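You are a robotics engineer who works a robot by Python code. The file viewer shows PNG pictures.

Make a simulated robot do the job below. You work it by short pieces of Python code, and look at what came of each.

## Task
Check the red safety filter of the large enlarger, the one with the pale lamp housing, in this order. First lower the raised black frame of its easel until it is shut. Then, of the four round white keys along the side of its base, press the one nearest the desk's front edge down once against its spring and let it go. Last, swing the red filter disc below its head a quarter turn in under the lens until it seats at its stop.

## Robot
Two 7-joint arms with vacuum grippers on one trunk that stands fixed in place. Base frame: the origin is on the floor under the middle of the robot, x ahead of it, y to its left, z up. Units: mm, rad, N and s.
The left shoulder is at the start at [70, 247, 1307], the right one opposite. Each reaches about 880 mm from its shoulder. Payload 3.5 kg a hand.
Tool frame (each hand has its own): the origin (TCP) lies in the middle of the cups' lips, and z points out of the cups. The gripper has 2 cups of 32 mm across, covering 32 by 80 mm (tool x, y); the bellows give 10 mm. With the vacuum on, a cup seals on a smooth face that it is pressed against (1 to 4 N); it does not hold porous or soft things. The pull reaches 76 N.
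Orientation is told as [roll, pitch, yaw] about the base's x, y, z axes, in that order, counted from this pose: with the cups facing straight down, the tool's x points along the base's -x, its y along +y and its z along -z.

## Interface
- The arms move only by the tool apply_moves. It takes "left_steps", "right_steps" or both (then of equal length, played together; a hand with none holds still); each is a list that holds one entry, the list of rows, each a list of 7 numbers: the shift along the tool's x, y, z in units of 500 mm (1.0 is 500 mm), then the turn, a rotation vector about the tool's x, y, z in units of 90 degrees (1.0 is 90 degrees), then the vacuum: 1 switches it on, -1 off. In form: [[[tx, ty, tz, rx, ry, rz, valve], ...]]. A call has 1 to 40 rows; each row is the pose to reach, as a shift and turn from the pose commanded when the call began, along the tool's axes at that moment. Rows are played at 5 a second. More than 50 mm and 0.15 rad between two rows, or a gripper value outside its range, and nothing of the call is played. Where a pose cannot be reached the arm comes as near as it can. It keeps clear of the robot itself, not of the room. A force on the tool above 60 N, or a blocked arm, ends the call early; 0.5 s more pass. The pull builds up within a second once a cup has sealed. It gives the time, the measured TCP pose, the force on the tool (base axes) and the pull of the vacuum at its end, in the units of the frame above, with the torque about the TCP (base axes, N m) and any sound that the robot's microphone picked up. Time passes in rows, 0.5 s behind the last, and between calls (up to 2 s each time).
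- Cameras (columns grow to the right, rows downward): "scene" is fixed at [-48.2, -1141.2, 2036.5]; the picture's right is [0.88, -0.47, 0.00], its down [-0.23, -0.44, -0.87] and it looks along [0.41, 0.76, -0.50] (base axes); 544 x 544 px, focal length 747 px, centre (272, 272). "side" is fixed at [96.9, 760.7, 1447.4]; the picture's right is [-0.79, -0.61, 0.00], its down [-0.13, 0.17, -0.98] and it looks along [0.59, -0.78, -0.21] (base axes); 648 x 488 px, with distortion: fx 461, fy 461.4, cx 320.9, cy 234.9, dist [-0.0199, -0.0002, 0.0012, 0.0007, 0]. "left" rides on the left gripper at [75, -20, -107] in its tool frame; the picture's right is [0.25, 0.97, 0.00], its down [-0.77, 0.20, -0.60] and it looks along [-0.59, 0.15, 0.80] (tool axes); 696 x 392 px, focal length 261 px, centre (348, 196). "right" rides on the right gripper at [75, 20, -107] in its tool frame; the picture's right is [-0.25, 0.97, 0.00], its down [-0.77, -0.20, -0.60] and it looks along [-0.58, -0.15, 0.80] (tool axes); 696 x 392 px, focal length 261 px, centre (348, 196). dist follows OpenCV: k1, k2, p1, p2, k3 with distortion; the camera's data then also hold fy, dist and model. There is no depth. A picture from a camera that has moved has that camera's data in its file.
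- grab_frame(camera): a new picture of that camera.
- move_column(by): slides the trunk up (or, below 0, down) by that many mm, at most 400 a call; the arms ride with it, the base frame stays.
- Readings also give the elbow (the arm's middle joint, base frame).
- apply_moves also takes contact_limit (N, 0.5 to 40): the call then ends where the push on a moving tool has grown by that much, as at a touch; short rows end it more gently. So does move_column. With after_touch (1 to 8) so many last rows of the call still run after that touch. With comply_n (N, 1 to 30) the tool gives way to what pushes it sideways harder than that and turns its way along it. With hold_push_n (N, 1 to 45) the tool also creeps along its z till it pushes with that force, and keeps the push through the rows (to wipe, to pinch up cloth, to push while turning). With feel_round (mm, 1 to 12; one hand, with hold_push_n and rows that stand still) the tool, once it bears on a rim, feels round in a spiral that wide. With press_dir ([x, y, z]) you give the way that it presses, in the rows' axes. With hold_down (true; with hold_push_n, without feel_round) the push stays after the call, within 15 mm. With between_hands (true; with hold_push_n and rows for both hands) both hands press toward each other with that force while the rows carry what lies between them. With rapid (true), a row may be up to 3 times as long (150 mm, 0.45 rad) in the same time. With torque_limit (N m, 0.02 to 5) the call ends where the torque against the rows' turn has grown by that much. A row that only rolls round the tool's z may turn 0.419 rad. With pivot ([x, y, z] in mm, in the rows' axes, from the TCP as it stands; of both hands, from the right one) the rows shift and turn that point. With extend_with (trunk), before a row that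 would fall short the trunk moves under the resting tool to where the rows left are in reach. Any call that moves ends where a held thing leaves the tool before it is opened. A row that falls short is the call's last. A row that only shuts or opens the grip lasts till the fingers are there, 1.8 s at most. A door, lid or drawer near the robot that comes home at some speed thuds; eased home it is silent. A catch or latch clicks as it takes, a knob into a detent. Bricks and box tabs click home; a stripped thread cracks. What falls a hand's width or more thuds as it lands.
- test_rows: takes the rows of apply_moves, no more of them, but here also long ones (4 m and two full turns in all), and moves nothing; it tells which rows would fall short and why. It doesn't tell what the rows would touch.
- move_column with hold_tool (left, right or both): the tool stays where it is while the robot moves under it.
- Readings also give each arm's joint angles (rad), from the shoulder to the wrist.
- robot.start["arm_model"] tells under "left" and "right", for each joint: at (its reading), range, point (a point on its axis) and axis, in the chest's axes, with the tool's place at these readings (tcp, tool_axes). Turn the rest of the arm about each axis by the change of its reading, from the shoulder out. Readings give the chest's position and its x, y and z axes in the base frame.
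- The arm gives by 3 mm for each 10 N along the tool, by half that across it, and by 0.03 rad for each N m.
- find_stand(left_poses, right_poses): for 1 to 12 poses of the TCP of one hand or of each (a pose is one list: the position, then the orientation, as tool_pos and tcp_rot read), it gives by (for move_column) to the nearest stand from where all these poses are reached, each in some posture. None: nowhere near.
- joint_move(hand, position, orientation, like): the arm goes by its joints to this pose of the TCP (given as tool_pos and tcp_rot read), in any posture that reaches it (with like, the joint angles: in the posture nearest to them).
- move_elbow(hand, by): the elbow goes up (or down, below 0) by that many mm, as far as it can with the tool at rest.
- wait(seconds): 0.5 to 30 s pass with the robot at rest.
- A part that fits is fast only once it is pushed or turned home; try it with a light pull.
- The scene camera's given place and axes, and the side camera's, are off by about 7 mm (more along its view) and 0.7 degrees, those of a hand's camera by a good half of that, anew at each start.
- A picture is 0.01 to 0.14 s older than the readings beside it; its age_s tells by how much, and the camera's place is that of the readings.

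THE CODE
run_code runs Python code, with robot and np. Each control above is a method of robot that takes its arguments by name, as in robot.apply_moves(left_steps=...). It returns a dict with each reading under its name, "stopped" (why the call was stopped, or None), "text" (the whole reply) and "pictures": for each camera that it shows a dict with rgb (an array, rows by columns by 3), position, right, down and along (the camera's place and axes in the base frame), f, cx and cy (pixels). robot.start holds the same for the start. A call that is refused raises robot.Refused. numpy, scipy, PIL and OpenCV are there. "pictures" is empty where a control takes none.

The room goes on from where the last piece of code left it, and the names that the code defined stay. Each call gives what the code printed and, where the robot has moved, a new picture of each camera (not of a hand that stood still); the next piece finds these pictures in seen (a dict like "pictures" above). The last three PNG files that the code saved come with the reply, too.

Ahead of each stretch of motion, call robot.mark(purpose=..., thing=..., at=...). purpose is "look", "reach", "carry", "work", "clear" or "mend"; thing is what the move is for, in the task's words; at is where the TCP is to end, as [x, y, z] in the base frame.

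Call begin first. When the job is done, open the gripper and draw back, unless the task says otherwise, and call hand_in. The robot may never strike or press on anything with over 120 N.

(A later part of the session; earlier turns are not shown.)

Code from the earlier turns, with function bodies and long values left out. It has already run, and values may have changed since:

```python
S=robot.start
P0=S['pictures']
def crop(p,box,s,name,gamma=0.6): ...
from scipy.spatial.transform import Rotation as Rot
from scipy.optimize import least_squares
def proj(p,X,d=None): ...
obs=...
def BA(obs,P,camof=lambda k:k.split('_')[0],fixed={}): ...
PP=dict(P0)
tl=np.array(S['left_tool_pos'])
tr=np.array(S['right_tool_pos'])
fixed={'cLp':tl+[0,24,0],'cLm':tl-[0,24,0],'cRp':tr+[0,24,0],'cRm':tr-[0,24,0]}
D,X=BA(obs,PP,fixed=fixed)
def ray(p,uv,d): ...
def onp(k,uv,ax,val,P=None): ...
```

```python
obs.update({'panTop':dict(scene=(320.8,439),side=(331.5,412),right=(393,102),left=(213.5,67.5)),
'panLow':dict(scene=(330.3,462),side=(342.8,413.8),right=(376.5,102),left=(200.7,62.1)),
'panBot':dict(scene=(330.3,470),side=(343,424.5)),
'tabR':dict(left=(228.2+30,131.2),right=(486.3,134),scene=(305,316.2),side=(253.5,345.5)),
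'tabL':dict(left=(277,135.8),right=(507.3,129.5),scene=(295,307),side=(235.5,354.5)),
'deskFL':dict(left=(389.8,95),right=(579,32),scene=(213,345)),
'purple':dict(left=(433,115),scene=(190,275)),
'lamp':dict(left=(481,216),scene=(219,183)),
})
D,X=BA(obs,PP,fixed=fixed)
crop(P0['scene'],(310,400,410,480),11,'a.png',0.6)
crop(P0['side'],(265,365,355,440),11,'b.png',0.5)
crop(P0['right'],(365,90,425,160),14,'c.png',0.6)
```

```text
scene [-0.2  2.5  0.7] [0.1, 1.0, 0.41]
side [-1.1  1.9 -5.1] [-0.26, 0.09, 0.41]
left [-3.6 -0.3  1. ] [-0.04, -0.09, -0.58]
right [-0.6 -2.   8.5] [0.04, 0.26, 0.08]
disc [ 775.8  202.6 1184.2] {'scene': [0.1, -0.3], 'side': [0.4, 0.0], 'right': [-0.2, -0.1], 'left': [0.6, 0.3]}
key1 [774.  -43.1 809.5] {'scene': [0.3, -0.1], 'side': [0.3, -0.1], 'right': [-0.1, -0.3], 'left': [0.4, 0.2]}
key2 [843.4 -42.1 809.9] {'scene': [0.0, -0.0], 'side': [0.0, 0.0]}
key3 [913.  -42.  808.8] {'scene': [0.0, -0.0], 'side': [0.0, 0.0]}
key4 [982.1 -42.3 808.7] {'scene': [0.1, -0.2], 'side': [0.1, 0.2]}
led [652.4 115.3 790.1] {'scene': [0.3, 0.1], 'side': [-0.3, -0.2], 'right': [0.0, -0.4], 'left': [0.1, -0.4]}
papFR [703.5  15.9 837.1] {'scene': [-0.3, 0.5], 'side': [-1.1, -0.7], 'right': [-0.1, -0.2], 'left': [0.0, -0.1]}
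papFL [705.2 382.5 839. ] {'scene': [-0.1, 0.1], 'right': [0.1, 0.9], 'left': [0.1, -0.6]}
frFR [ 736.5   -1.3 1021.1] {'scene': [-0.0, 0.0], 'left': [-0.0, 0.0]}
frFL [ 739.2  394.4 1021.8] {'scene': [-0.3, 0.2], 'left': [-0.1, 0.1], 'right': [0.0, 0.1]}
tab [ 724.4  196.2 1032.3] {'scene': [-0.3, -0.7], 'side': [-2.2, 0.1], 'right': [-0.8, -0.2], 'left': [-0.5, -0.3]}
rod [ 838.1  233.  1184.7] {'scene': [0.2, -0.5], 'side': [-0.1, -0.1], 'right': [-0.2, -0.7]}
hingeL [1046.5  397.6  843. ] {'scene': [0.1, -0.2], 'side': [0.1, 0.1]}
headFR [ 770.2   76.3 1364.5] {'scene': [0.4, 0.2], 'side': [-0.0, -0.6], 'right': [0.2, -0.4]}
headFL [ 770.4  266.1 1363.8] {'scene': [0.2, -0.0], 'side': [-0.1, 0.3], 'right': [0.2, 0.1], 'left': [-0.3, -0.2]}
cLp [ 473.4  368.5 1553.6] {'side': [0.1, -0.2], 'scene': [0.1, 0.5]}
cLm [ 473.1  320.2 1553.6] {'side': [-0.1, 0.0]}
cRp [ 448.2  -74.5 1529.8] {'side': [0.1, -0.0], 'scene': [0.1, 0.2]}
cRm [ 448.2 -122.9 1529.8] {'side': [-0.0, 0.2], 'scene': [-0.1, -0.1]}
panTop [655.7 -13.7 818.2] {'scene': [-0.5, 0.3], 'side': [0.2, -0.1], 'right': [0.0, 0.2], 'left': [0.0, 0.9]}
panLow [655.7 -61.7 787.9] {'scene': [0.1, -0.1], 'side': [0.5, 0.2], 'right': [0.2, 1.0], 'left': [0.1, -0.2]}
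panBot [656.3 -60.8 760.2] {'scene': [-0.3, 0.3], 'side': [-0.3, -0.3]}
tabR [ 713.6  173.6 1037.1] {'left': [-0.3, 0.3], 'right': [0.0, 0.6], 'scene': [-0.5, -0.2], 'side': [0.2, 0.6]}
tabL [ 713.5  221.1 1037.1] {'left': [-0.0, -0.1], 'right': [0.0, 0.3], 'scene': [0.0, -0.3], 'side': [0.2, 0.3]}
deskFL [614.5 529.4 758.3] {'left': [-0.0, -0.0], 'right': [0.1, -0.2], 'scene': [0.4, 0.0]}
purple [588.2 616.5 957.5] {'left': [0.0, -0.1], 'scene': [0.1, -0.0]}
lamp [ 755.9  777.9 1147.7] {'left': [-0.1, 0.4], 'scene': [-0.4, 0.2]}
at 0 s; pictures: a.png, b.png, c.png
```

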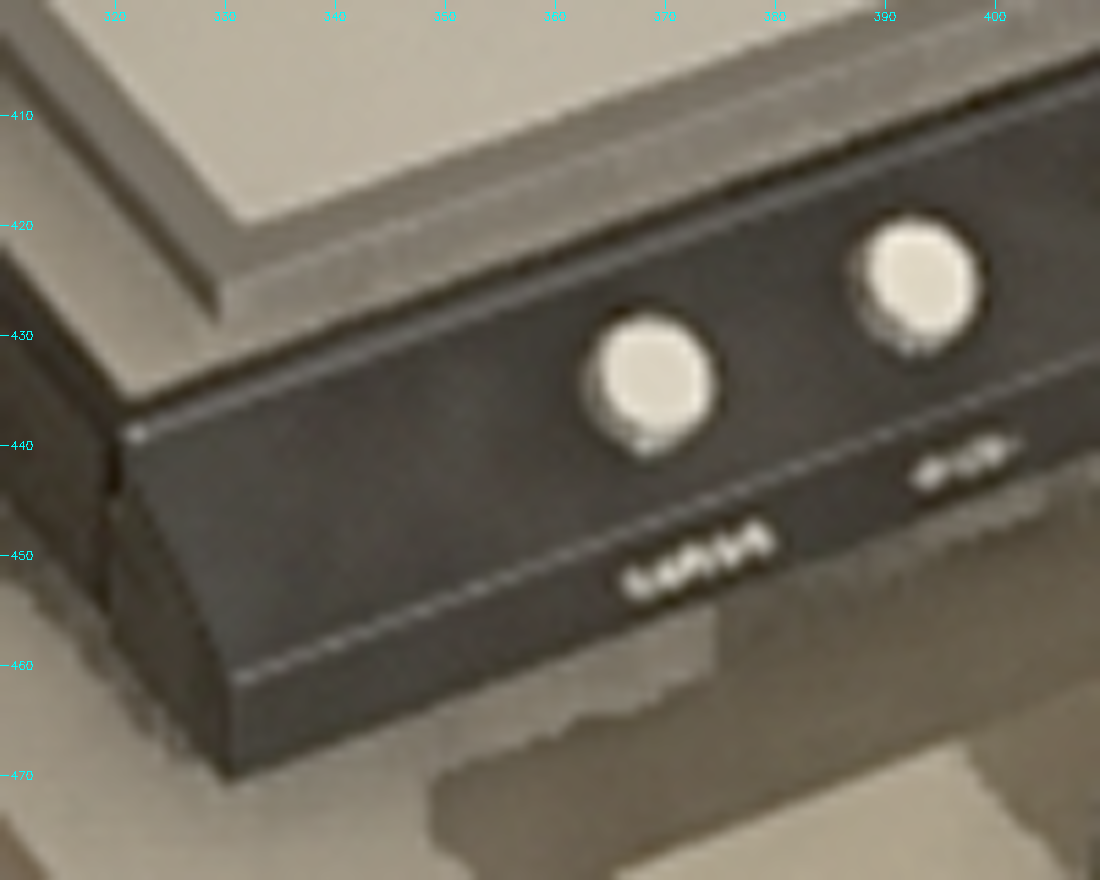

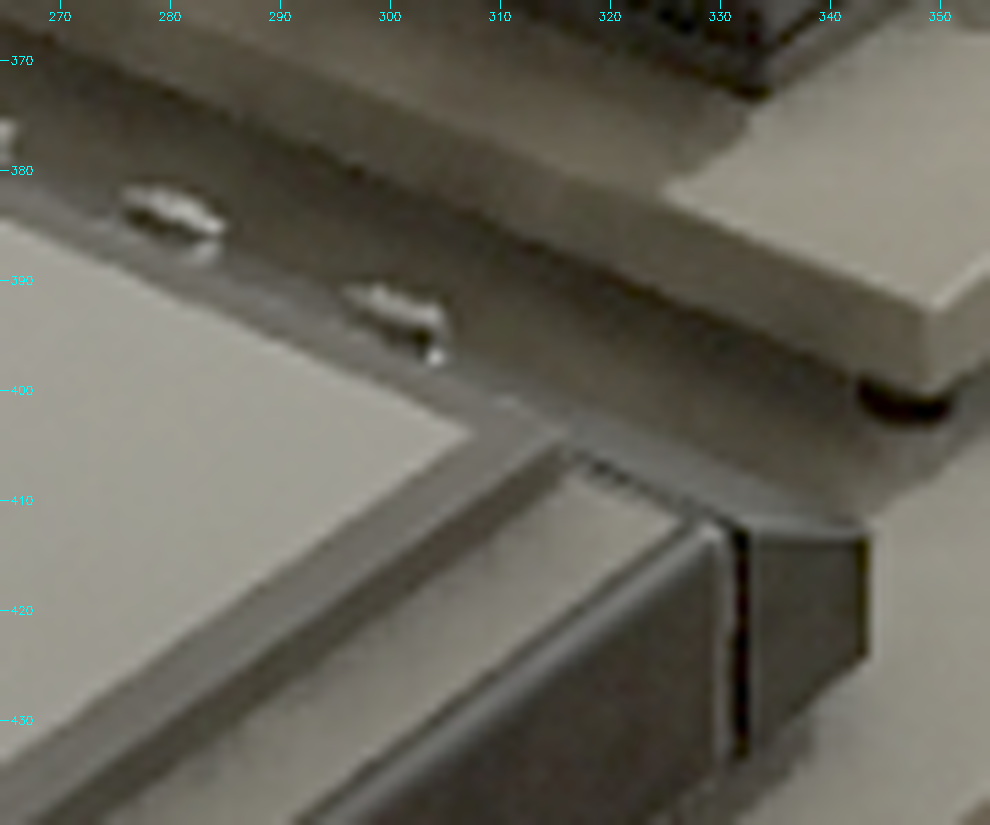

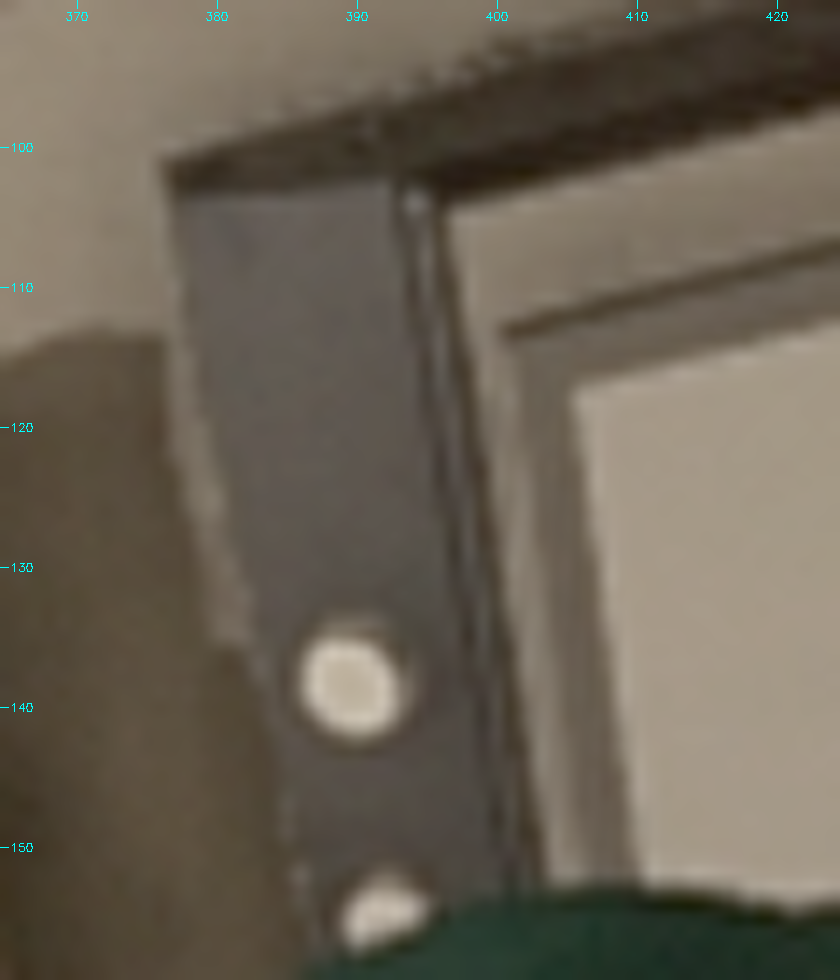

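```python
from scipy.spatial.transform import Slerp
R0=np.diag([-1.,1,-1])
def RR(rpy): return Rot.from_euler('xyz',rpy).as_matrix()@R0
def rpy(R): return Rot.from_matrix(R@R0).as_euler('xyz')
def rx(a): return Rot.from_euler('x',a,degrees=True).as_matrix()
def ry(a): return Rot.from_euler('y',a,degrees=True).as_matrix()
def rz(a): return Rot.from_euler('z',a,degrees=True).as_matrix()
def p6(p,R): return [float(v) for v in list(p)+list(rpy(R))]
def rows(cur,poses,valve=-1):
    p0,Rc=cur
    return [[[float(v) for v in list(Rc.T@(np.array(p)-p0)/500)+list(Rot.from_matrix(Rc.T@R).as_rotvec()/(np.pi/2))]+[valve] for p,R in poses]]
def bez(cur,ctrl,R1,n):
    pts=[np.array(cur[0],float)]+[np.array(c,float) for c in ctrl]
    sl=Slerp([0,1],Rot.from_matrix([cur[1],R1])); out=[]
    for i in range(1,n+1):
        t=i/n; s=t*t*(3-2*t); q=pts
        while len(q)>1: q=[a+(b-a)*s for a,b in zip(q,q[1:])]
        out.append((q[0],sl(s).as_matrix()))
    return out
Rkey=rx(32)@ry(-14)@R0
key=X['key1']; pkey=key-24*Rkey[:,1]+[3,0,0]
L=[p6([715,197,1060],ry(-20)@R0),p6([665,197,843],R0),p6([755,225,1185],rz(-50)@ry(-88)@R0),p6([845,165,1185],rz(5)@ry(-88)@R0)]
r=robot.find_stand(left_poses=L,right_poses=[p6(pkey+Rkey[:,2]*10,Rkey)]);print(r['text'])
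for ln in (8,11,14,18):
    Rk=rx(32)@ry(-ln)@R0
    print(ln,robot.find_stand(right_poses=[p6(pkey+Rk[:,2]*10,Rk)])['text'])
AM=S['arm_model']
def fk(h,q,cz):
    m=AM[h]; R=np.eye(3); t=np.zeros(3); pts=[]
    for i in range(7):
        p=np.array(m['point'][i]); a=np.array(m['axis'][i]); pts.append(R@p+t+[0,0,cz])
        Ri=Rot.from_rotvec(a/np.linalg.norm(a)*(q[i]-m['at'][i])).as_matrix()
        t=t+R@(p-Ri@p); R=R@Ri
    return R@np.array(m['tcp'])+t+[0,0,cz],R@np.array(m['tool_axes']).T,np.array(pts)
def ik(h,p,R,q0,cz):
    rg=np.array(AM[h]['range'])
    def f(q):
        a,b,_=fk(h,q,cz); return np.r_[a-p,300*Rot.from_matrix(b@R.T).as_rotvec(),2*(q-q0)]
    s=least_squares(f,np.clip(q0,rg[:,0]+1e-3,rg[:,1]-1e-3),bounds=(rg[:,0],rg[:,1])); return s.x,np.linalg.norm(s.fun[:6])
for cz in (1100,1050,1000):
    q=np.array(S['left_joint angles'])
    for l in L:
        q,e=ik('left',np.array(l[:3]),RR(l[3:]),q,cz); print(cz,q.round(2).tolist(),round(e,1),fk('left',q,cz)[2][3])
    q,e=ik('right',pkey+Rkey[:,2]*10,Rkey,np.array(S['right_joint angles']),cz); print('R',q.round(2).tolist(),round(e,1),fk('right',q,cz)[2][3])
```

```text
by: None
8 by: None
11 by: None
14 by: None
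18 by: -400.0
1100 [2.38, 0.03, 0.28, 1.22, 0.38, -0.79, -0.18] 0.0 [ 338.5  248.1 1337.6]
1100 [2.03, 0.02, 0.27, 1.21, 0.36, -0.8, -0.16] 0.0 [ 403.7  245.7 1230.9]
1100 [2.19, 0.65, 0.56, 1.27, -0.63, -0.31, -0.92] 0.0 [ 324.6  450.4 1249. ]
1100 [2.16, 0.2, 0.79, 1.19, 0.46, 0.62, -0.5] 0.0 [ 375.9  297.2 1279.9]
R [1.5, -0.04, 0.33, 0.36, -0.32, -0.84, 0.31] 0.2 [ 423.1 -221.6 1044. ]
1050 [2.42, 0.02, 0.29, 1.13, 0.43, -0.91, -0.22] 0.0 [ 328.9  243.2 1297.9]
1050 [2.12, 0.03, 0.29, 1.22, 0.41, -0.87, -0.19] 0.0 [ 390.8  247.8 1209.9]
1050 [2.24, 0.65, 0.62, 1.22, -0.55, -0.38, -0.87] 0.0 [ 316.8  448.2 1214.3]
1050 [2.25, 0.16, 0.73, 1.13, 0.49, 0.49, -0.45] 0.0 [ 362.3  281.3 1254.6]
R [1.64, -0.03, 0.25, 0.52, -0.42, -0.8, 0.43] 0.1 [ 427.9 -228.9 1046.3]
1000 [2.44, -0.01, 0.28, 1.0, 0.49, -1.05, -0.28] 0.0 [ 324.2  234.5 1252.5]
1000 [2.19, 0.03, 0.31, 1.21, 0.48, -0.95, -0.24] 0.0 [ 377.7  248.2 1183.9]
1000 [2.28, 0.64, 0.7, 1.15, -0.46, -0.46, -0.84] 0.0 [ 312.6  443.2 1176.3]
1000 [2.3, 0.11, 0.7, 1.03, 0.5, 0.36, -0.44] 0.0 [ 351.8  267.4 1220.7]
R [1.76, -0.02, 0.24, 0.6, -0.45, -0.82, 0.49] 0.0 [ 426.3 -232.  1036. ]
at 0 s; pictures: scene, side
```

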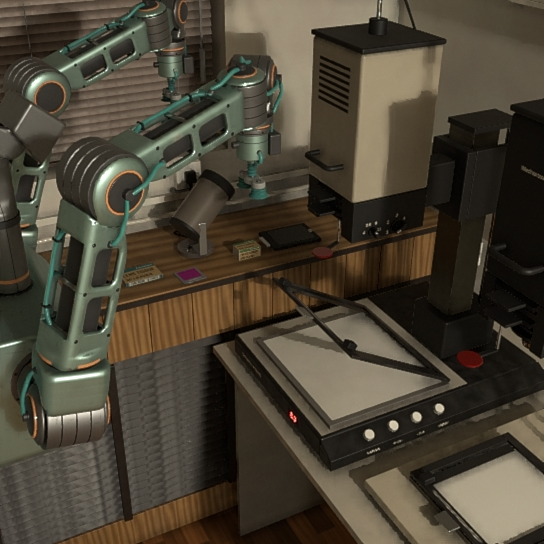

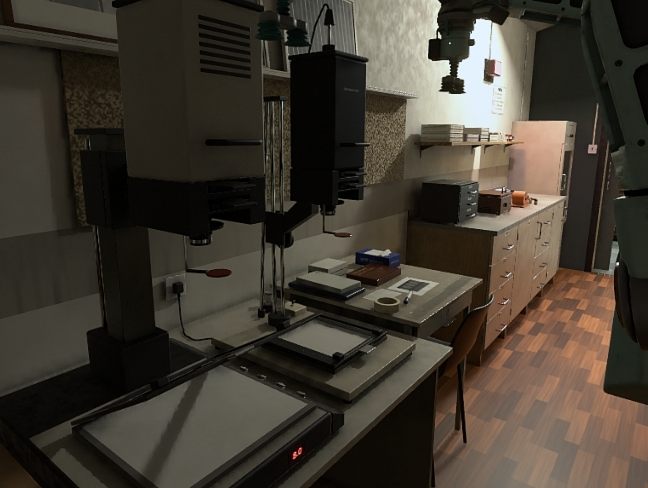

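```python
cur={'left':(np.array(S['left_tool_pos']),RR(S['left_tcp_rot'])),'right':(np.array(S['right_tool_pos']),RR(S['right_tcp_rot']))}
for dz in (300,340):
  for ln in (12,15,20):
    Rk=rx(32)@ry(-ln)@R0
    ps=bez(cur['right'],[pkey+[0,0,dz]-Rk[:,2]*120,pkey+[0,0,dz]+np.array([0,.53,-.85])*10],Rk,20)
    print(dz,ln,robot.test_rows(right_steps=rows(cur['right'],ps))['text'])
  ps=[];c=cur['left']
  for l in L:
    ps+=bez(c,[np.array(l[:3])+[0,0,dz]],RR(l[3:]),10);c=ps[-1]
  print(dz,'left',robot.test_rows(left_steps=rows(cur['left'],ps))['text'])
```

```text
300 12 every row is in reach
300 15 every row is in reach
300 20 every row is in reach
300 left every row is in reach
340 12 every row is in reach
340 15 every row is in reach
340 20 every row is in reach
340 left every row is in reach
at 0 s; pictures: scene, side
```

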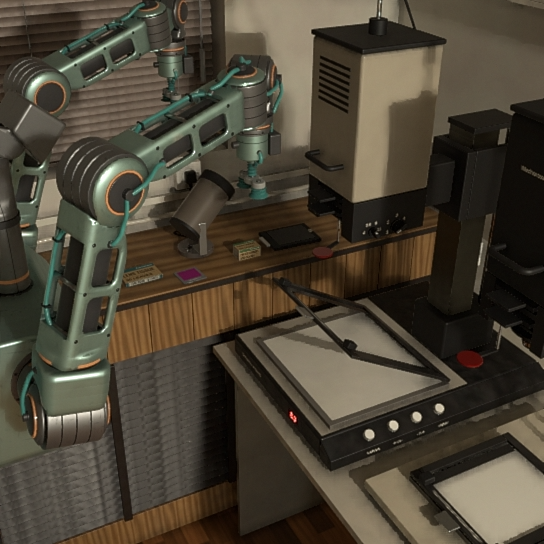

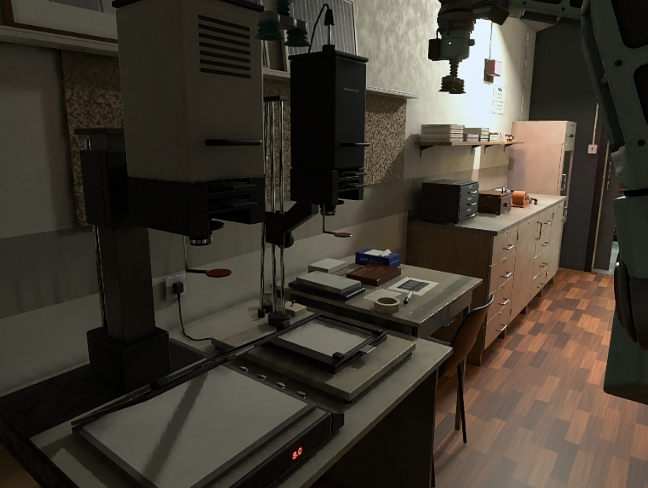

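```python
robot.mark(purpose='reach',thing='black frame of the easel',at=[473,344,1254])
r=robot.move_column(by=-300);print(r['text'])
```

```text
t: 4.2
left_tool_pos: [473.7, 344.6, 1253.9]
left_tcp_rot: [0.001, 0.002, -0.001]
left_ft_force: [0.6, -0.5, 0.3]
left_ft_torque: [0.02, -0.02, -0.03]
left_pull: 0.0
left_joint angles: [2.915, -0.052, -0.274, 1.178, 0.538, -1.787, -0.784]
left_elbow: [180.7, 237.4, 1349.4]
right_tool_pos: [448.1, -99.9, 1229.3]
right_tcp_rot: [0.0, 0.002, -0.001]
right_ft_force: [-0.4, 0.0, -1.0]
right_ft_torque: [-0.02, 0.02, 0.03]
right_pull: 0.1
right_joint angles: [2.96, 0.01, 0.342, 1.304, -0.609, -1.693, 0.939]
right_elbow: [162.8, -235.8, 1354.4]
trunk travel left (down, up): [-503.0, 337.0]
chest position: [0.3, -0.2, 1008.3]
chest axes: [[1.0, 0.0, -0.0001], [0.0, 1.0, -0.0001], [0.0001, 0.0001, 1.0]]
at 4 s; pictures: scene, right, left, side
```

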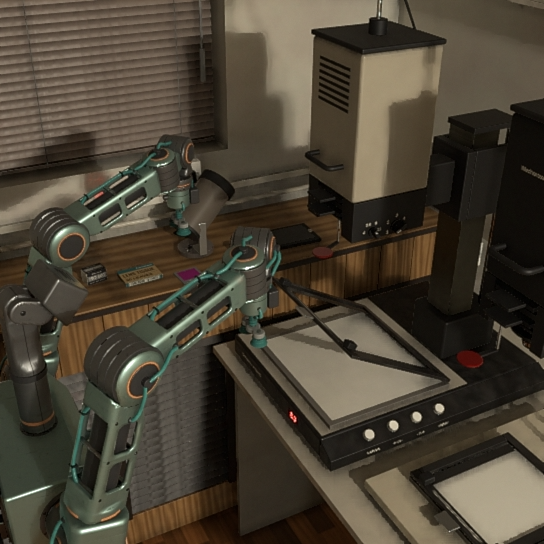

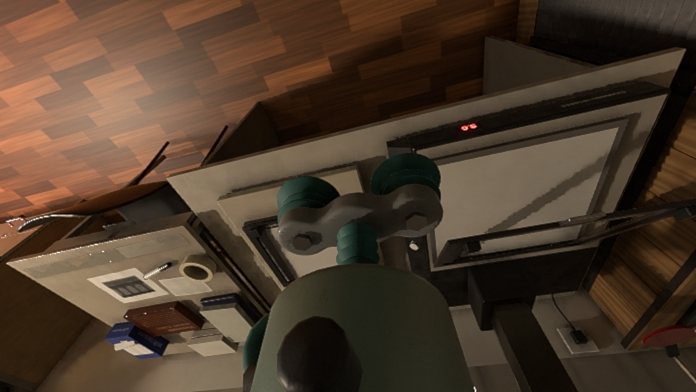

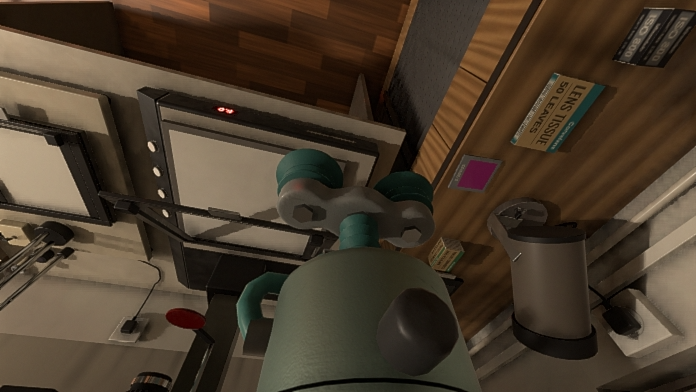

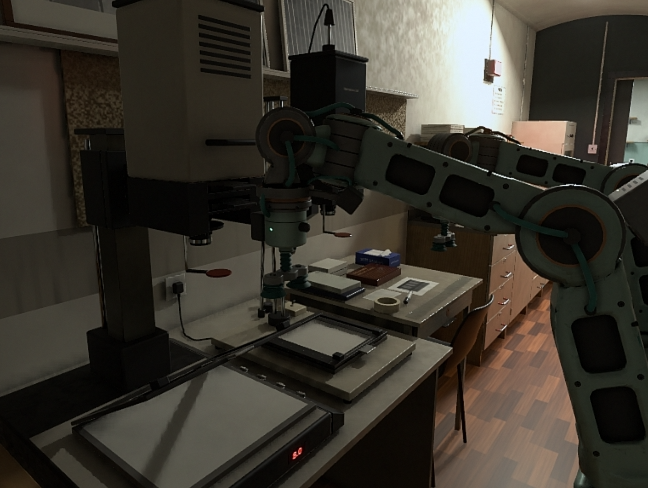

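```python
r1=r
for k in seen: PP[k+'_1']=seen[k]
crop(seen['left'],(90,80,260,240),7,'a.png',0.6)
crop(seen['left'],(110,285,240,392),8,'b.png',0.5)
crop(seen['right'],(380,100,696,380),4,'c.png',0.5)
for n in('key1','key2','key3','key4','tabR','tabL','disc','rod','led','papFR','papFL','frFR'):
    print(n,proj(seen['left'],X[n],D['left']),proj(seen['right'],X[n],D['right']))
```

```text
key1 [152.3 147.1] [404.9 189.2]
key2 [158.1 172.2] [408.7 210.2]
key3 [163.1 194. ] [411.7 228.5]
key4 [167.1 213.4] [414.2 245. ]
tabR [208.5 208.2] [571.5 216.8]
tabL [239.2 213.5] [607.3 210.7]
disc [188.  320.3] [671.9 335.4]
rod [214.7 344.2] [677.  355.4]
led [225.7 109.7] [470.2 124.3]
papFR [168.7 129.5] [430.1 165.6]
papFL [339.1 166.9] [621.4 125.7]
frFR [ 98.2 192.4] [448.2 239.7]
at 4 s; pictures: a.png, b.png, c.png
```

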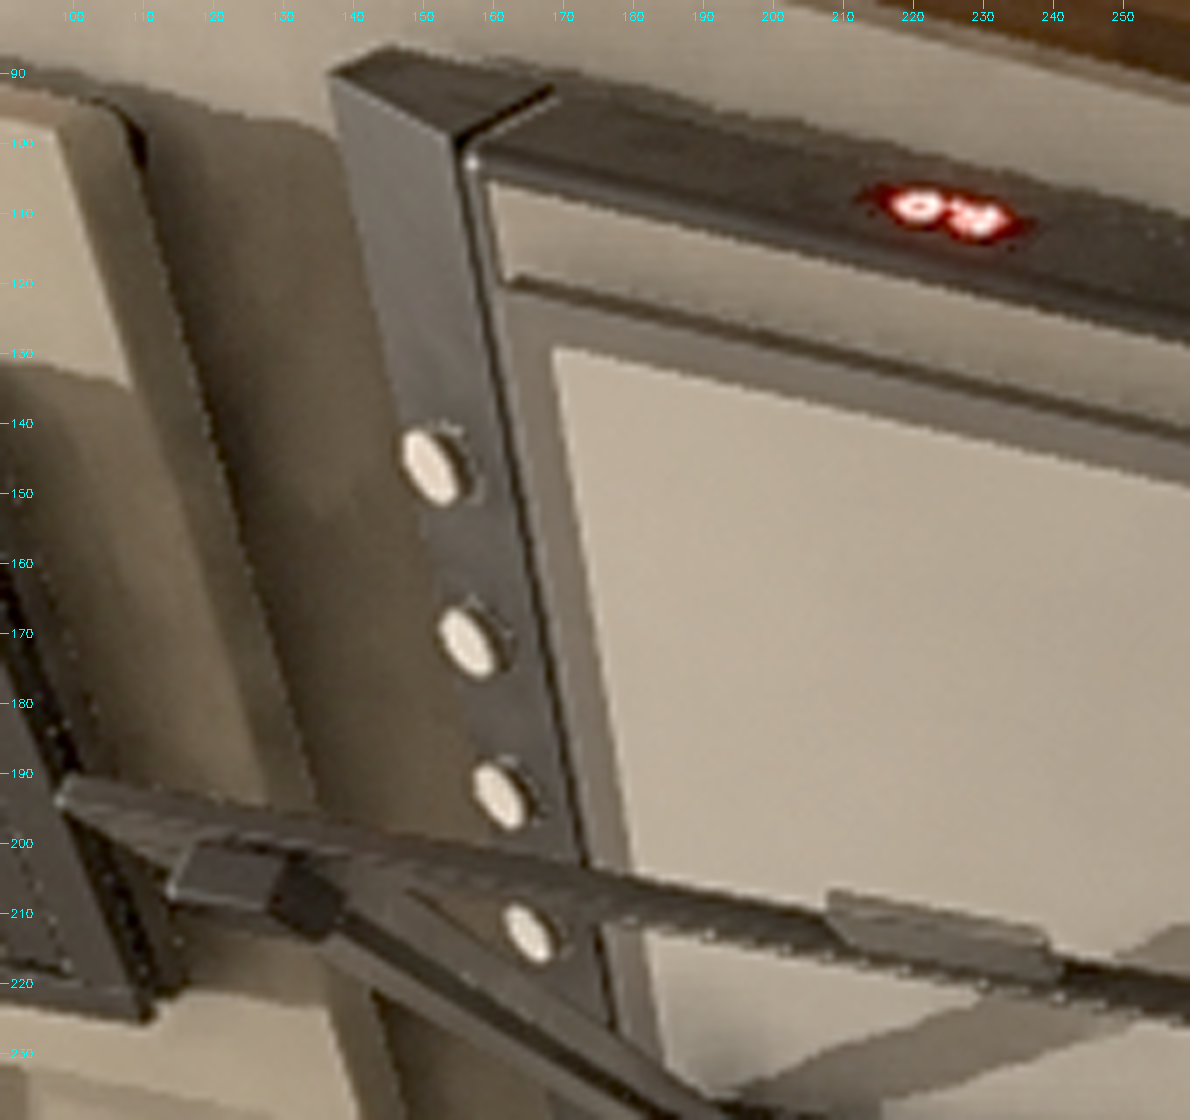

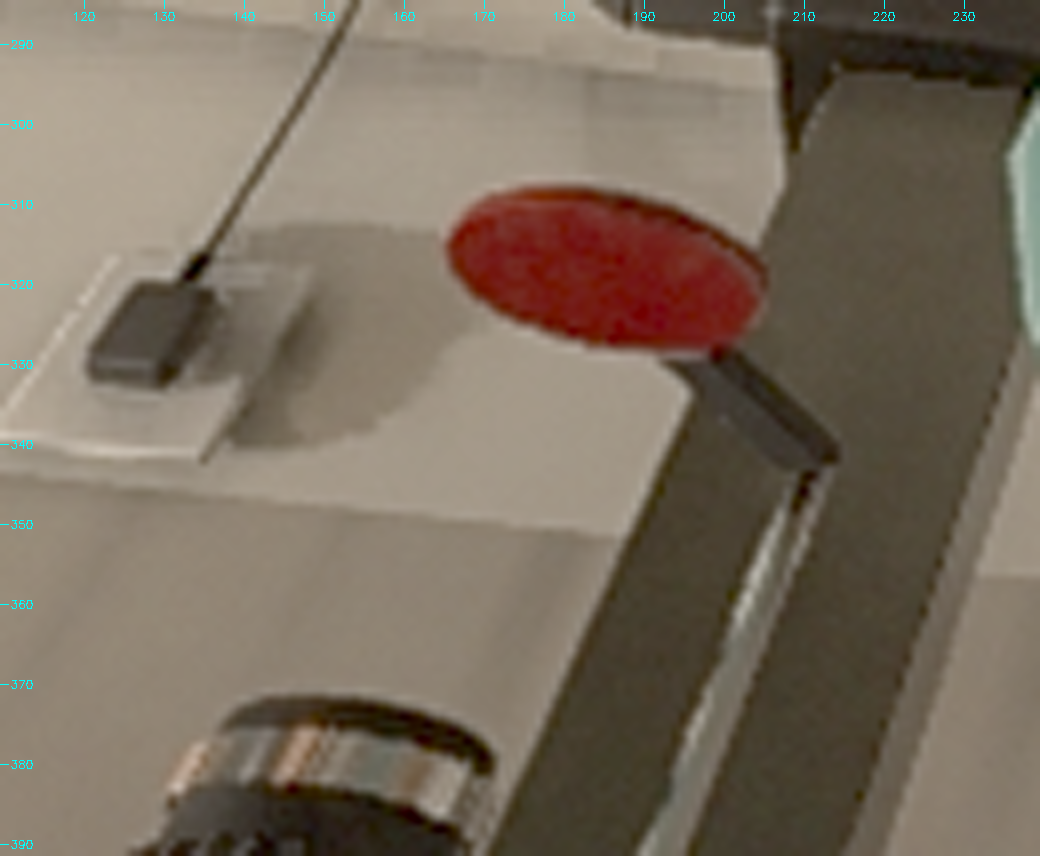

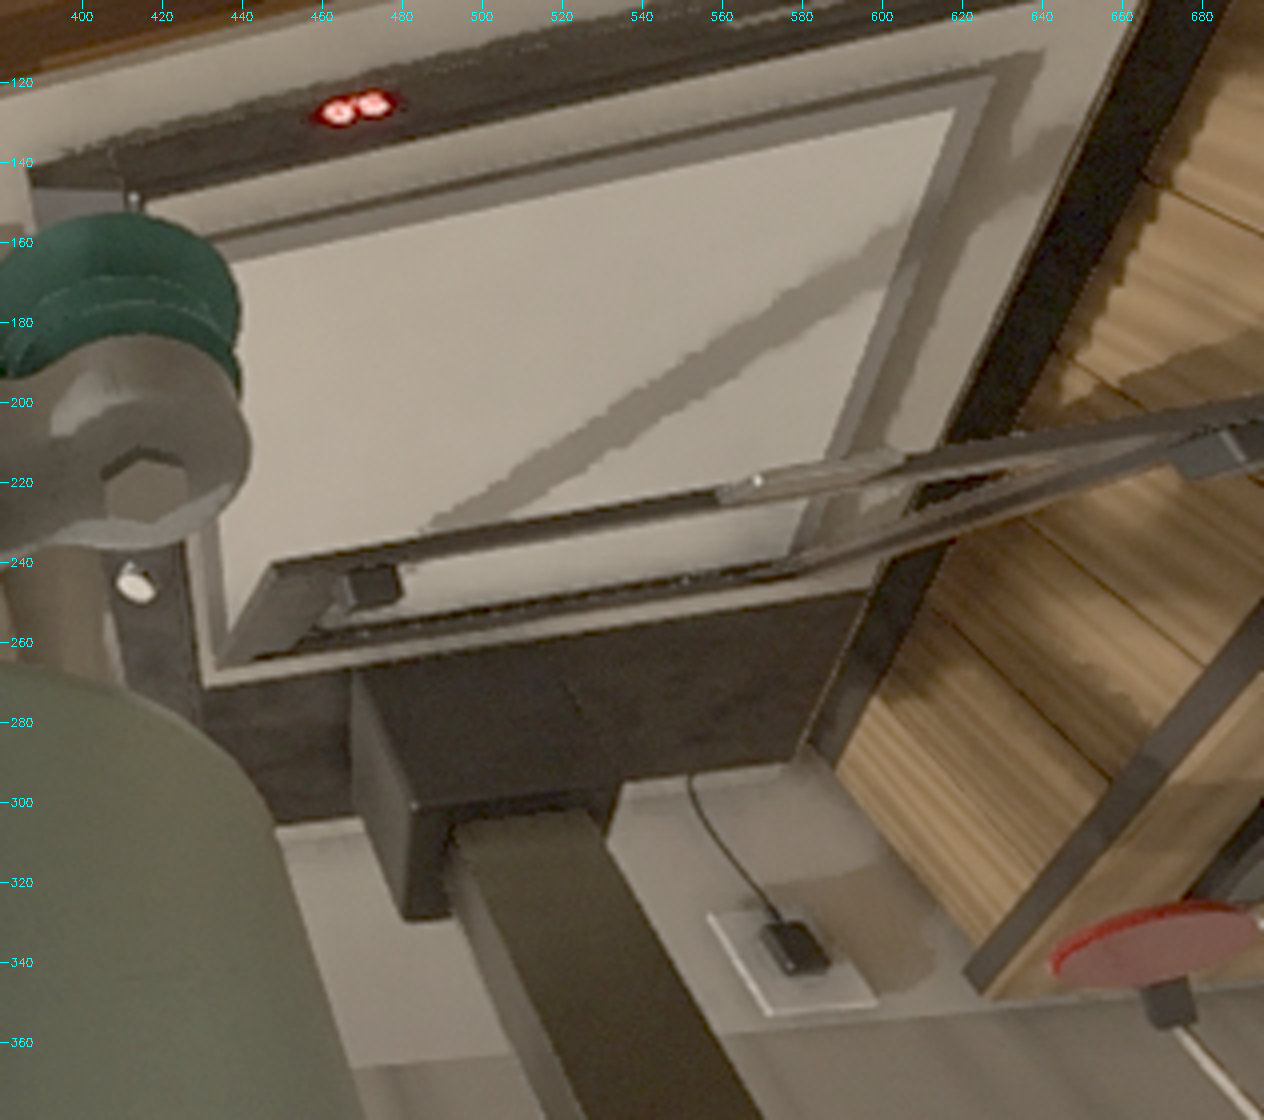

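```python
def add(k,d):
    for n,uv in d.items(): obs.setdefault(n,{})[k]=uv
add('left_1',dict(key1=(151,146.3),key2=(156.2,171.3),key3=(160.8,193),key4=(165.1,212.9),led=(225,110),papFR=(168.4,129.1),frFR=(98.3,192.3),tabR=(207.8,207.7),tabL=(238.5,213.3),disc=(185.3,318.2),rod=(211,342),panLow=(136.5,90),panTop=(154.5,99.8),lens=(152,380)))
add('right_1',dict(key4=(413.3,245.3),led=(468.3,126.5),papFL=(618.3,126.5),frFR=(447.8,241.5),tabR=(568.8,218.5),tabL=(604,212.5),disc=(668.5,335.7),rod=(672.5,354.5),panLow=(387,146.5),panTop=(410.5,147.5)))
add('side',dict(lens=(200,243)))
obs.pop('tab')
D,X=BA(obs,PP,fixed=fixed)
print(onp('scene',(448.8,380),1,X['frFR'][1]),onp('scene',(329.5,425.5),1,X['frFR'][1]))
```

```text
scene [-2.   0.3 -7.4] [0.2, 0.82, 0.96]
side [-1.9  5.5 -3. ] [-0.6, 0.06, 0.28]
left [-4.   1.5  1.2] [-0.03, -0.0, -0.04]
right [-0.9 -4.4  5.2] [0.61, 0.52, 0.1]
disc [ 777.9  200.6 1185.7] {'scene': [-0.2, -0.5], 'side': [0.4, 0.1], 'right': [-0.2, -0.1], 'left': [0.1, -0.5], 'left_1': [0.4, 0.8], 'right_1': [-0.2, 0.1]}
key1 [780.1 -48.7 810.3] {'scene': [0.2, -0.1], 'side': [0.3, -0.1], 'right': [-0.2, -0.0], 'left': [0.1, -0.2], 'left_1': [0.2, 0.1]}
key2 [849.3 -48.2 811.5] {'scene': [-0.0, 0.1], 'side': [0.2, -0.1], 'left_1': [0.2, 0.2]}
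key3 [918.8 -48.3 811.1] {'scene': [-0.1, 0.2], 'side': [0.3, -0.2], 'left_1': [0.3, 0.3]}
key4 [988.5 -48.3 811.3] {'scene': [0.1, 0.1], 'side': [0.2, -0.0], 'left_1': [0.1, -0.0], 'right_1': [0.2, 0.1]}
led [658.8 110.1 789. ] {'scene': [0.6, -0.0], 'side': [-0.5, -0.1], 'right': [-0.2, 0.0], 'left': [0.0, -0.3], 'left_1': [-0.1, -0.2], 'right_1': [0.3, -0.5]}
papFR [709.6  11.3 836.7] {'scene': [-0.3, 0.4], 'side': [-1.4, -0.4], 'right': [-0.0, 0.1], 'left': [0.2, -0.3], 'left_1': [-0.1, -0.0]}
papFL [710.8 379.5 835.1] {'scene': [-0.0, 0.4], 'right': [-0.2, 0.7], 'left': [0.1, -0.3], 'right_1': [0.3, 0.0]}
frFR [ 742.8   -3.7 1022.2] {'scene': [0.2, -0.6], 'left': [0.4, 0.1], 'left_1': [-0.1, -0.2], 'right_1': [-0.2, -0.2]}
frFL [ 743.4  392.7 1020.1] {'scene': [-0.2, 0.1], 'left': [-0.1, 0.2], 'right': [-0.0, 0.0]}
rod [ 839.9  230.  1185.8] {'scene': [-0.0, -0.2], 'side': [0.4, 0.3], 'right': [-0.8, -1.1], 'left_1': [0.7, 0.7], 'right_1': [-0.1, 0.3]}
hingeL [1052.1  393.5  844.5] {'scene': [0.1, -0.3], 'side': [0.1, 0.2]}
headFR [ 771.6   75.2 1366.7] {'scene': [0.1, 0.2], 'side': [-0.1, -0.6], 'right': [0.0, -0.3]}
headFL [ 771.6  265.6 1365.4] {'scene': [0.0, -0.2], 'side': [-0.4, 0.3], 'right': [0.2, 0.2], 'left': [-0.7, -1.1]}
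cLp [ 473.1  368.7 1553. ] {'side': [0.2, -0.3], 'scene': [0.7, 0.1]}
cLm [ 473.2  320.1 1553.3] {'side': [-0.1, -0.1]}
cRp [ 448.3  -74.6 1530.2] {'side': [0.1, 0.2], 'scene': [0.0, 0.2]}
cRm [ 448.4 -123.  1530.3] {'side': [-0.1, 0.5], 'scene': [-0.3, 0.0]}
panTop [661.8 -19.3 817.3] {'scene': [-0.4, 0.4], 'side': [0.1, 0.2], 'right': [-0.2, 0.6], 'left': [0.1, 0.6], 'left_1': [-0.7, 0.3], 'right_1': [0.6, -0.5]}
panLow [662.2 -68.3 788.1] {'scene': [0.4, -0.1], 'side': [0.4, -0.1], 'right': [-0.1, 1.7], 'left': [-0.2, -0.4], 'left_1': [0.4, 0.0], 'right_1': [0.3, -0.4]}
panBot [662.6 -67.  760. ] {'scene': [-0.3, 0.3], 'side': [-0.4, -0.3]}
tabR [ 718.2  170.8 1037.2] {'left': [-0.3, 0.1], 'right': [-0.0, 1.0], 'scene': [-0.4, -0.4], 'side': [-0.3, 1.0], 'left_1': [-0.4, -0.1], 'right_1': [0.1, -0.2]}
tabL [ 718.1  218.4 1037. ] {'left': [-0.1, -0.1], 'right': [-0.1, 0.8], 'scene': [0.2, -0.6], 'side': [-0.2, 0.7], 'left_1': [-0.5, -0.2], 'right_1': [0.3, -0.2]}
deskFL [619.1 526.  754.1] {'left': [-0.1, 0.4], 'right': [-0.1, -0.9], 'scene': [0.3, -0.0]}
purple [590.7 614.5 953.2] {'left': [-0.1, 0.1], 'scene': [-0.1, 0.0]}
lamp [ 757.7  779.  1144. ] {'left': [-0.2, 0.5], 'scene': [-0.6, 0.3]}
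lens [ 878.1  164.7 1225.4] {'left_1': [0.0, -0.3], 'side': [-0.1, -0.6]}
[1049.9   -3.7  846.2] [695.2  -3.7 834.6]
at 4 s; pictures: none, as the robot has not moved
```

```python
def sync(r,hs=('left','right')):
    for h in hs: cur[h]=(np.array(r[h+'_tool_pos']),RR(r[h+'_tcp_rot']))
def go(left=None,right=None,**kw):
    a={}
    if left: a['left_steps']=rows(cur['left'],left)
    if right: a['right_steps']=rows(cur['right'],right)
    t=robot.test_rows(**a)['text']
    if 'every row is in reach' not in t:
        raise RuntimeError(t)
    r=robot.apply_moves(**a,**kw)
    sync(r); print('stopped:',r['stopped']); print(r['text']); return r
sync(r1)
tgt=[720,195,1062]
robot.mark(purpose='reach',thing='black frame of the easel',at=tgt)
r=go(left=bez(cur['left'],[[660,205,1120],tgt],ry(-21)@R0,16))
```

```text
stopped: None
t: 7.9
left_tool_pos: [720.4, 194.7, 1062.3]
left_tcp_rot: [-0.002, -0.366, 0.001]
left_ft_force: [0.2, 0.4, -0.1]
left_ft_torque: [0.02, -0.01, 0.0]
left_pull: 0.0
left_joint angles: [2.403, 0.009, 0.363, 0.972, 0.632, -1.0, -0.391]
left_elbow: [328.7, 239.5, 1251.1]
right_tool_pos: [448.3, -100.0, 1229.0]
right_tcp_rot: [0.0, 0.002, -0.001]
right_ft_force: [-0.2, 0.9, 0.4]
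right_ft_torque: [0.02, 0.02, 0.0]
right_pull: 0.0
right_joint angles: [2.96, 0.01, 0.34, 1.304, -0.609, -1.691, 0.939]
right_elbow: [162.8, -235.8, 1354.4]
left joints allow a turn about the tool's z of: [4.363, -4.189]
trunk travel left (down, up): [-503.0, 337.0]
chest position: [0.3, -0.3, 1008.2]
chest axes: [[1.0, 0.0, -0.0001], [0.0, 1.0, 0.0], [0.0001, 0.0, 1.0]]
at 8 s; pictures: scene, left, side
```

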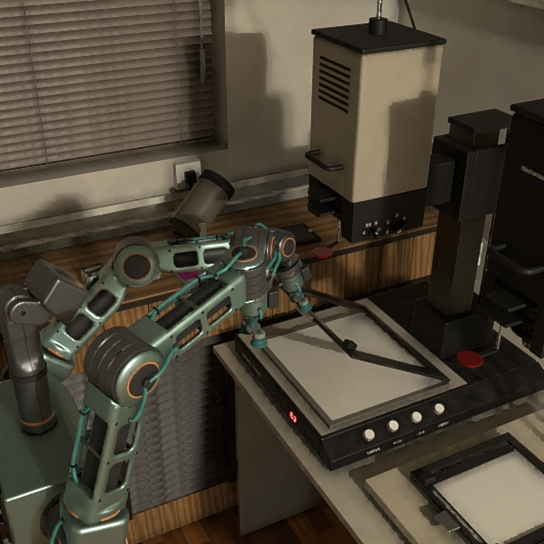

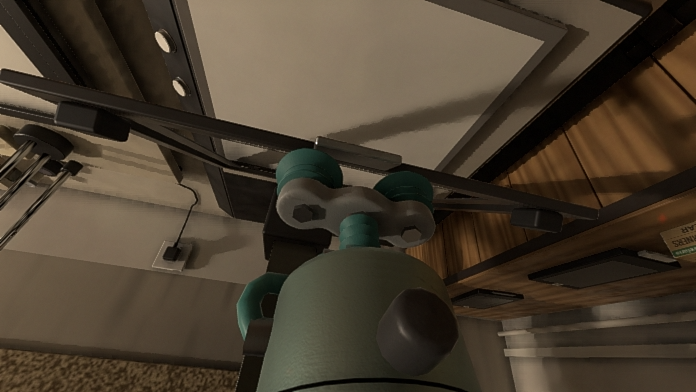

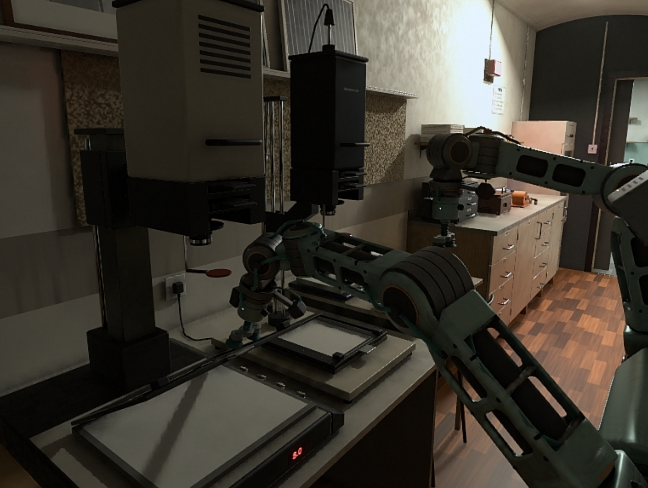

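```python
PP['left_2']=seen['left']
crop(seen['left'],(290,115,430,205),8,'a.png',0.6)
crop(seen['left'],(0,10,220,190),5,'b.png',0.6)
crop(seen['left'],(420,10,640,250),5,'c.png',0.6)
for n in('key1','key2','key3','key4','tabR','tabL','papFL','frFR','frFL','hingeL'):
    print(n,proj(seen['left'],X[n],D['left']))
```

```text
key1 [137.2 -23.7]
key2 [160.6  41.8]
key3 [177.3  87.6]
key4 [189.6 122.1]
tabR [314.8 139.5]
tabL [399.7 159.3]
papFL [544.9  40.9]
frFR [-9.9 73.8]
frFL [598.7 213.5]
hingeL [412.5 206.3]
at 8 s; pictures: a.png, b.png, c.png
```

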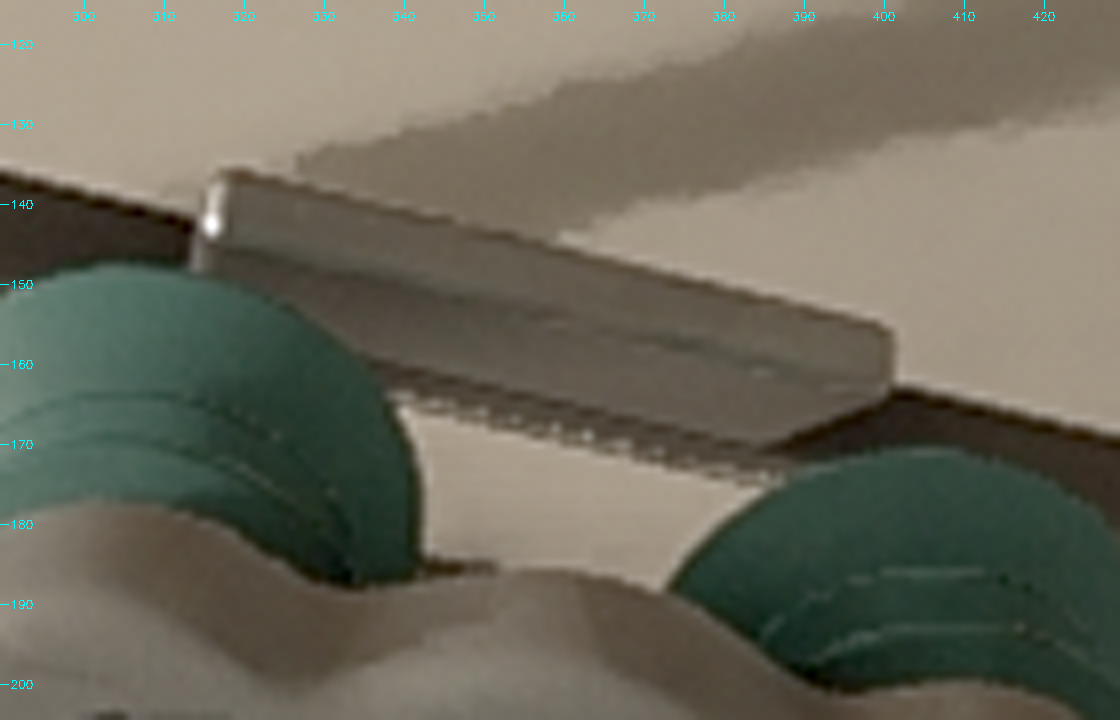

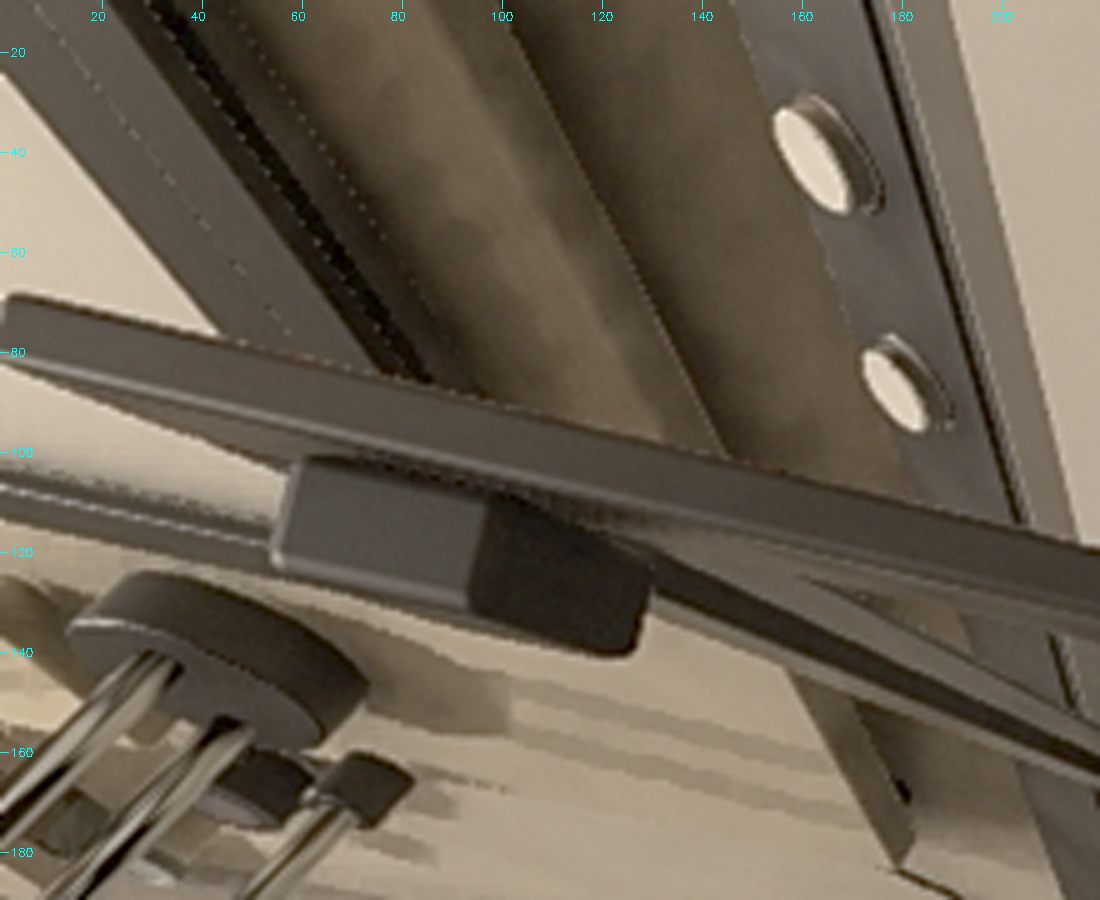

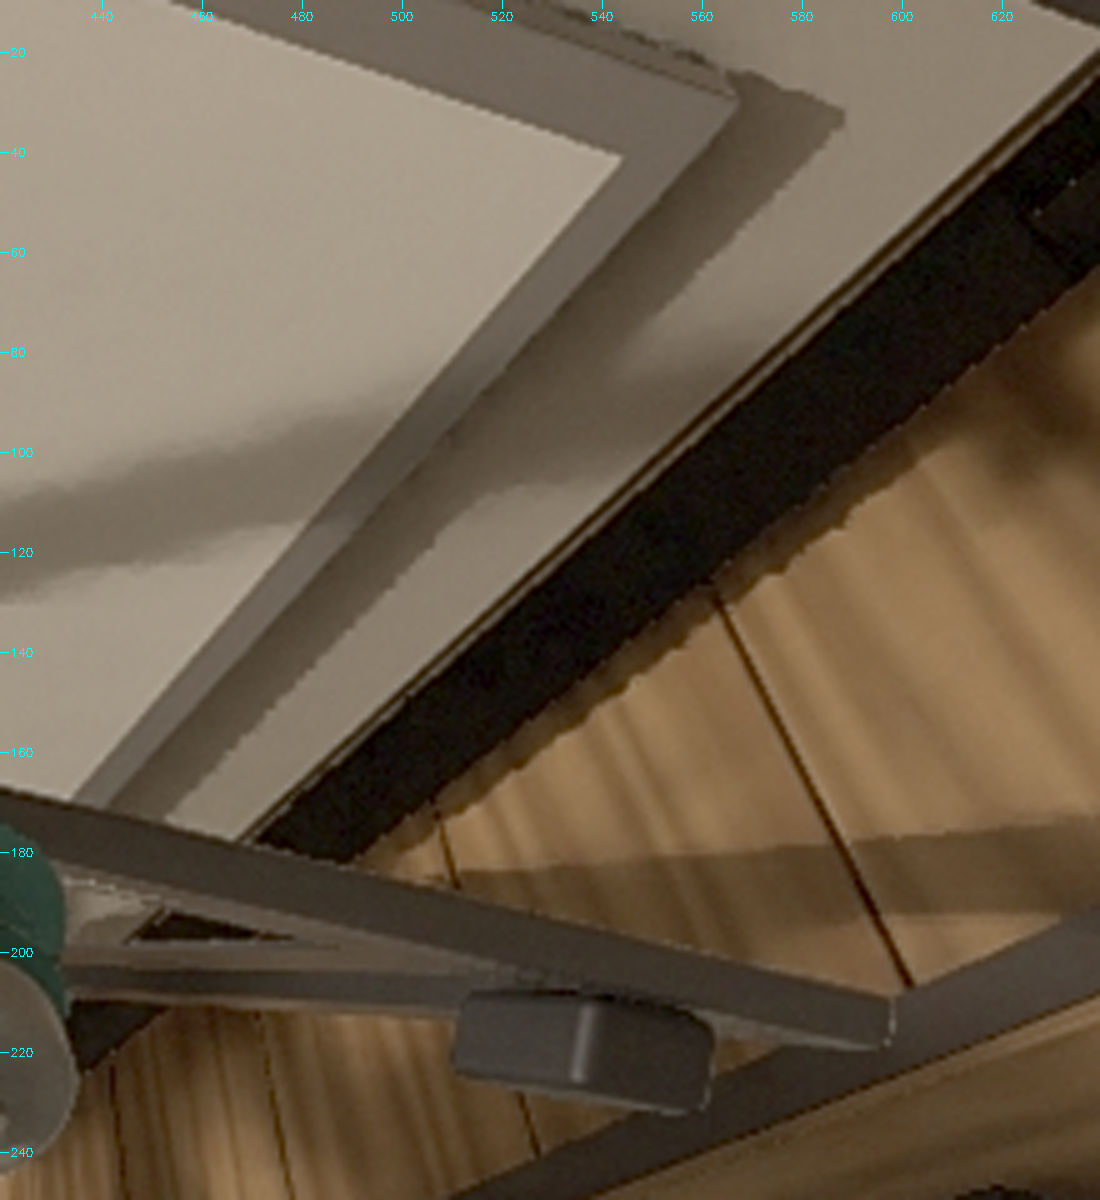

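```python
add('left_2',dict(key2=(161.8,41.6),key3=(178.3,87.4),tabR=(316,140),tabL=(401,159.5),papFL=(544.7,40.7),frFL=(598,214)))
import io,contextlib
with contextlib.redirect_stdout(io.StringIO()): D,X=BA(obs,PP,fixed=fixed)
print({n:X[n].round(1).tolist() for n in('tabR','tabL','key1','disc','rod','lens','hingeL')})
H=np.array([1046,195,842.]); ps=[]
ps.append((np.array([722,195,1050.]),ry(-21)@R0))
for a in np.linspace(31.4,-2.0,32):
    rr=379-4*(1-max(a,0)/31.4)
    ps.append((H+rr*np.array([-np.cos(np.radians(a)),0,np.sin(np.radians(a))]),ry(-21*max(a-2,0)/29.4)@R0))
print(ps[1][0],ps[-1][0])
robot.mark(purpose='work',thing='black frame of the easel',at=[671,195,840])
r=go(left=ps,contact_limit=10)
```

```text
{'tabR': [718.9, 170.9, 1037.2], 'tabL': [718.6, 218.6, 1036.9], 'key1': [781.1, -48.5, 809.8], 'disc': [778.4, 200.7, 1185.7], 'rod': [840.4, 230.1, 1185.7], 'lens': [879.0, 164.7, 1225.2], 'hingeL': [1053.1, 394.0, 844.2]}
[ 722.5  195.  1039.5] [671.2 195.  828.9]
stopped: stopped in row 33 (left hand): the force on the tool changed by as much as was asked; the commanded pose now lies on the row's line, as far along as the tool got
t: 18.2
left_tool_pos: [672.1, 195.7, 839.4]
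left_tcp_rot: [0.002, -0.007, 0.001]
left_ft_force: [0.4, 0.5, 5.1]
left_ft_torque: [0.03, 0.01, 0.02]
left_pull: 0.1
left_joint angles: [2.131, 0.052, 0.405, 1.143, 0.644, -0.923, -0.36]
left_elbow: [387.3, 253.4, 1175.1]
right_tool_pos: [447.6, -100.4, 1229.2]
right_tcp_rot: [0.0, 0.002, -0.001]
right_ft_force: [-0.6, -0.4, 1.0]
right_ft_torque: [-0.01, -0.02, -0.01]
right_pull: 0.1
right_joint angles: [2.96, 0.01, 0.342, 1.302, -0.607, -1.693, 0.939]
right_elbow: [161.0, -241.6, 1351.0]
left joints allow a turn about the tool's z of: [4.014, -3.84]
trunk travel left (down, up): [-503.0, 337.0]
chest position: [0.4, -0.2, 1006.9]
chest axes: [[1.0, 0.0, 0.0006], [0.0, 1.0, 0.0003], [-0.0006, -0.0003, 1.0]]
heard: thud
stopped in row 33 (left hand): the force on the tool changed by as much as was asked; the commanded pose now lies on the row's line, as far along as the tool got
at 18 s; pictures: scene, left, side
```

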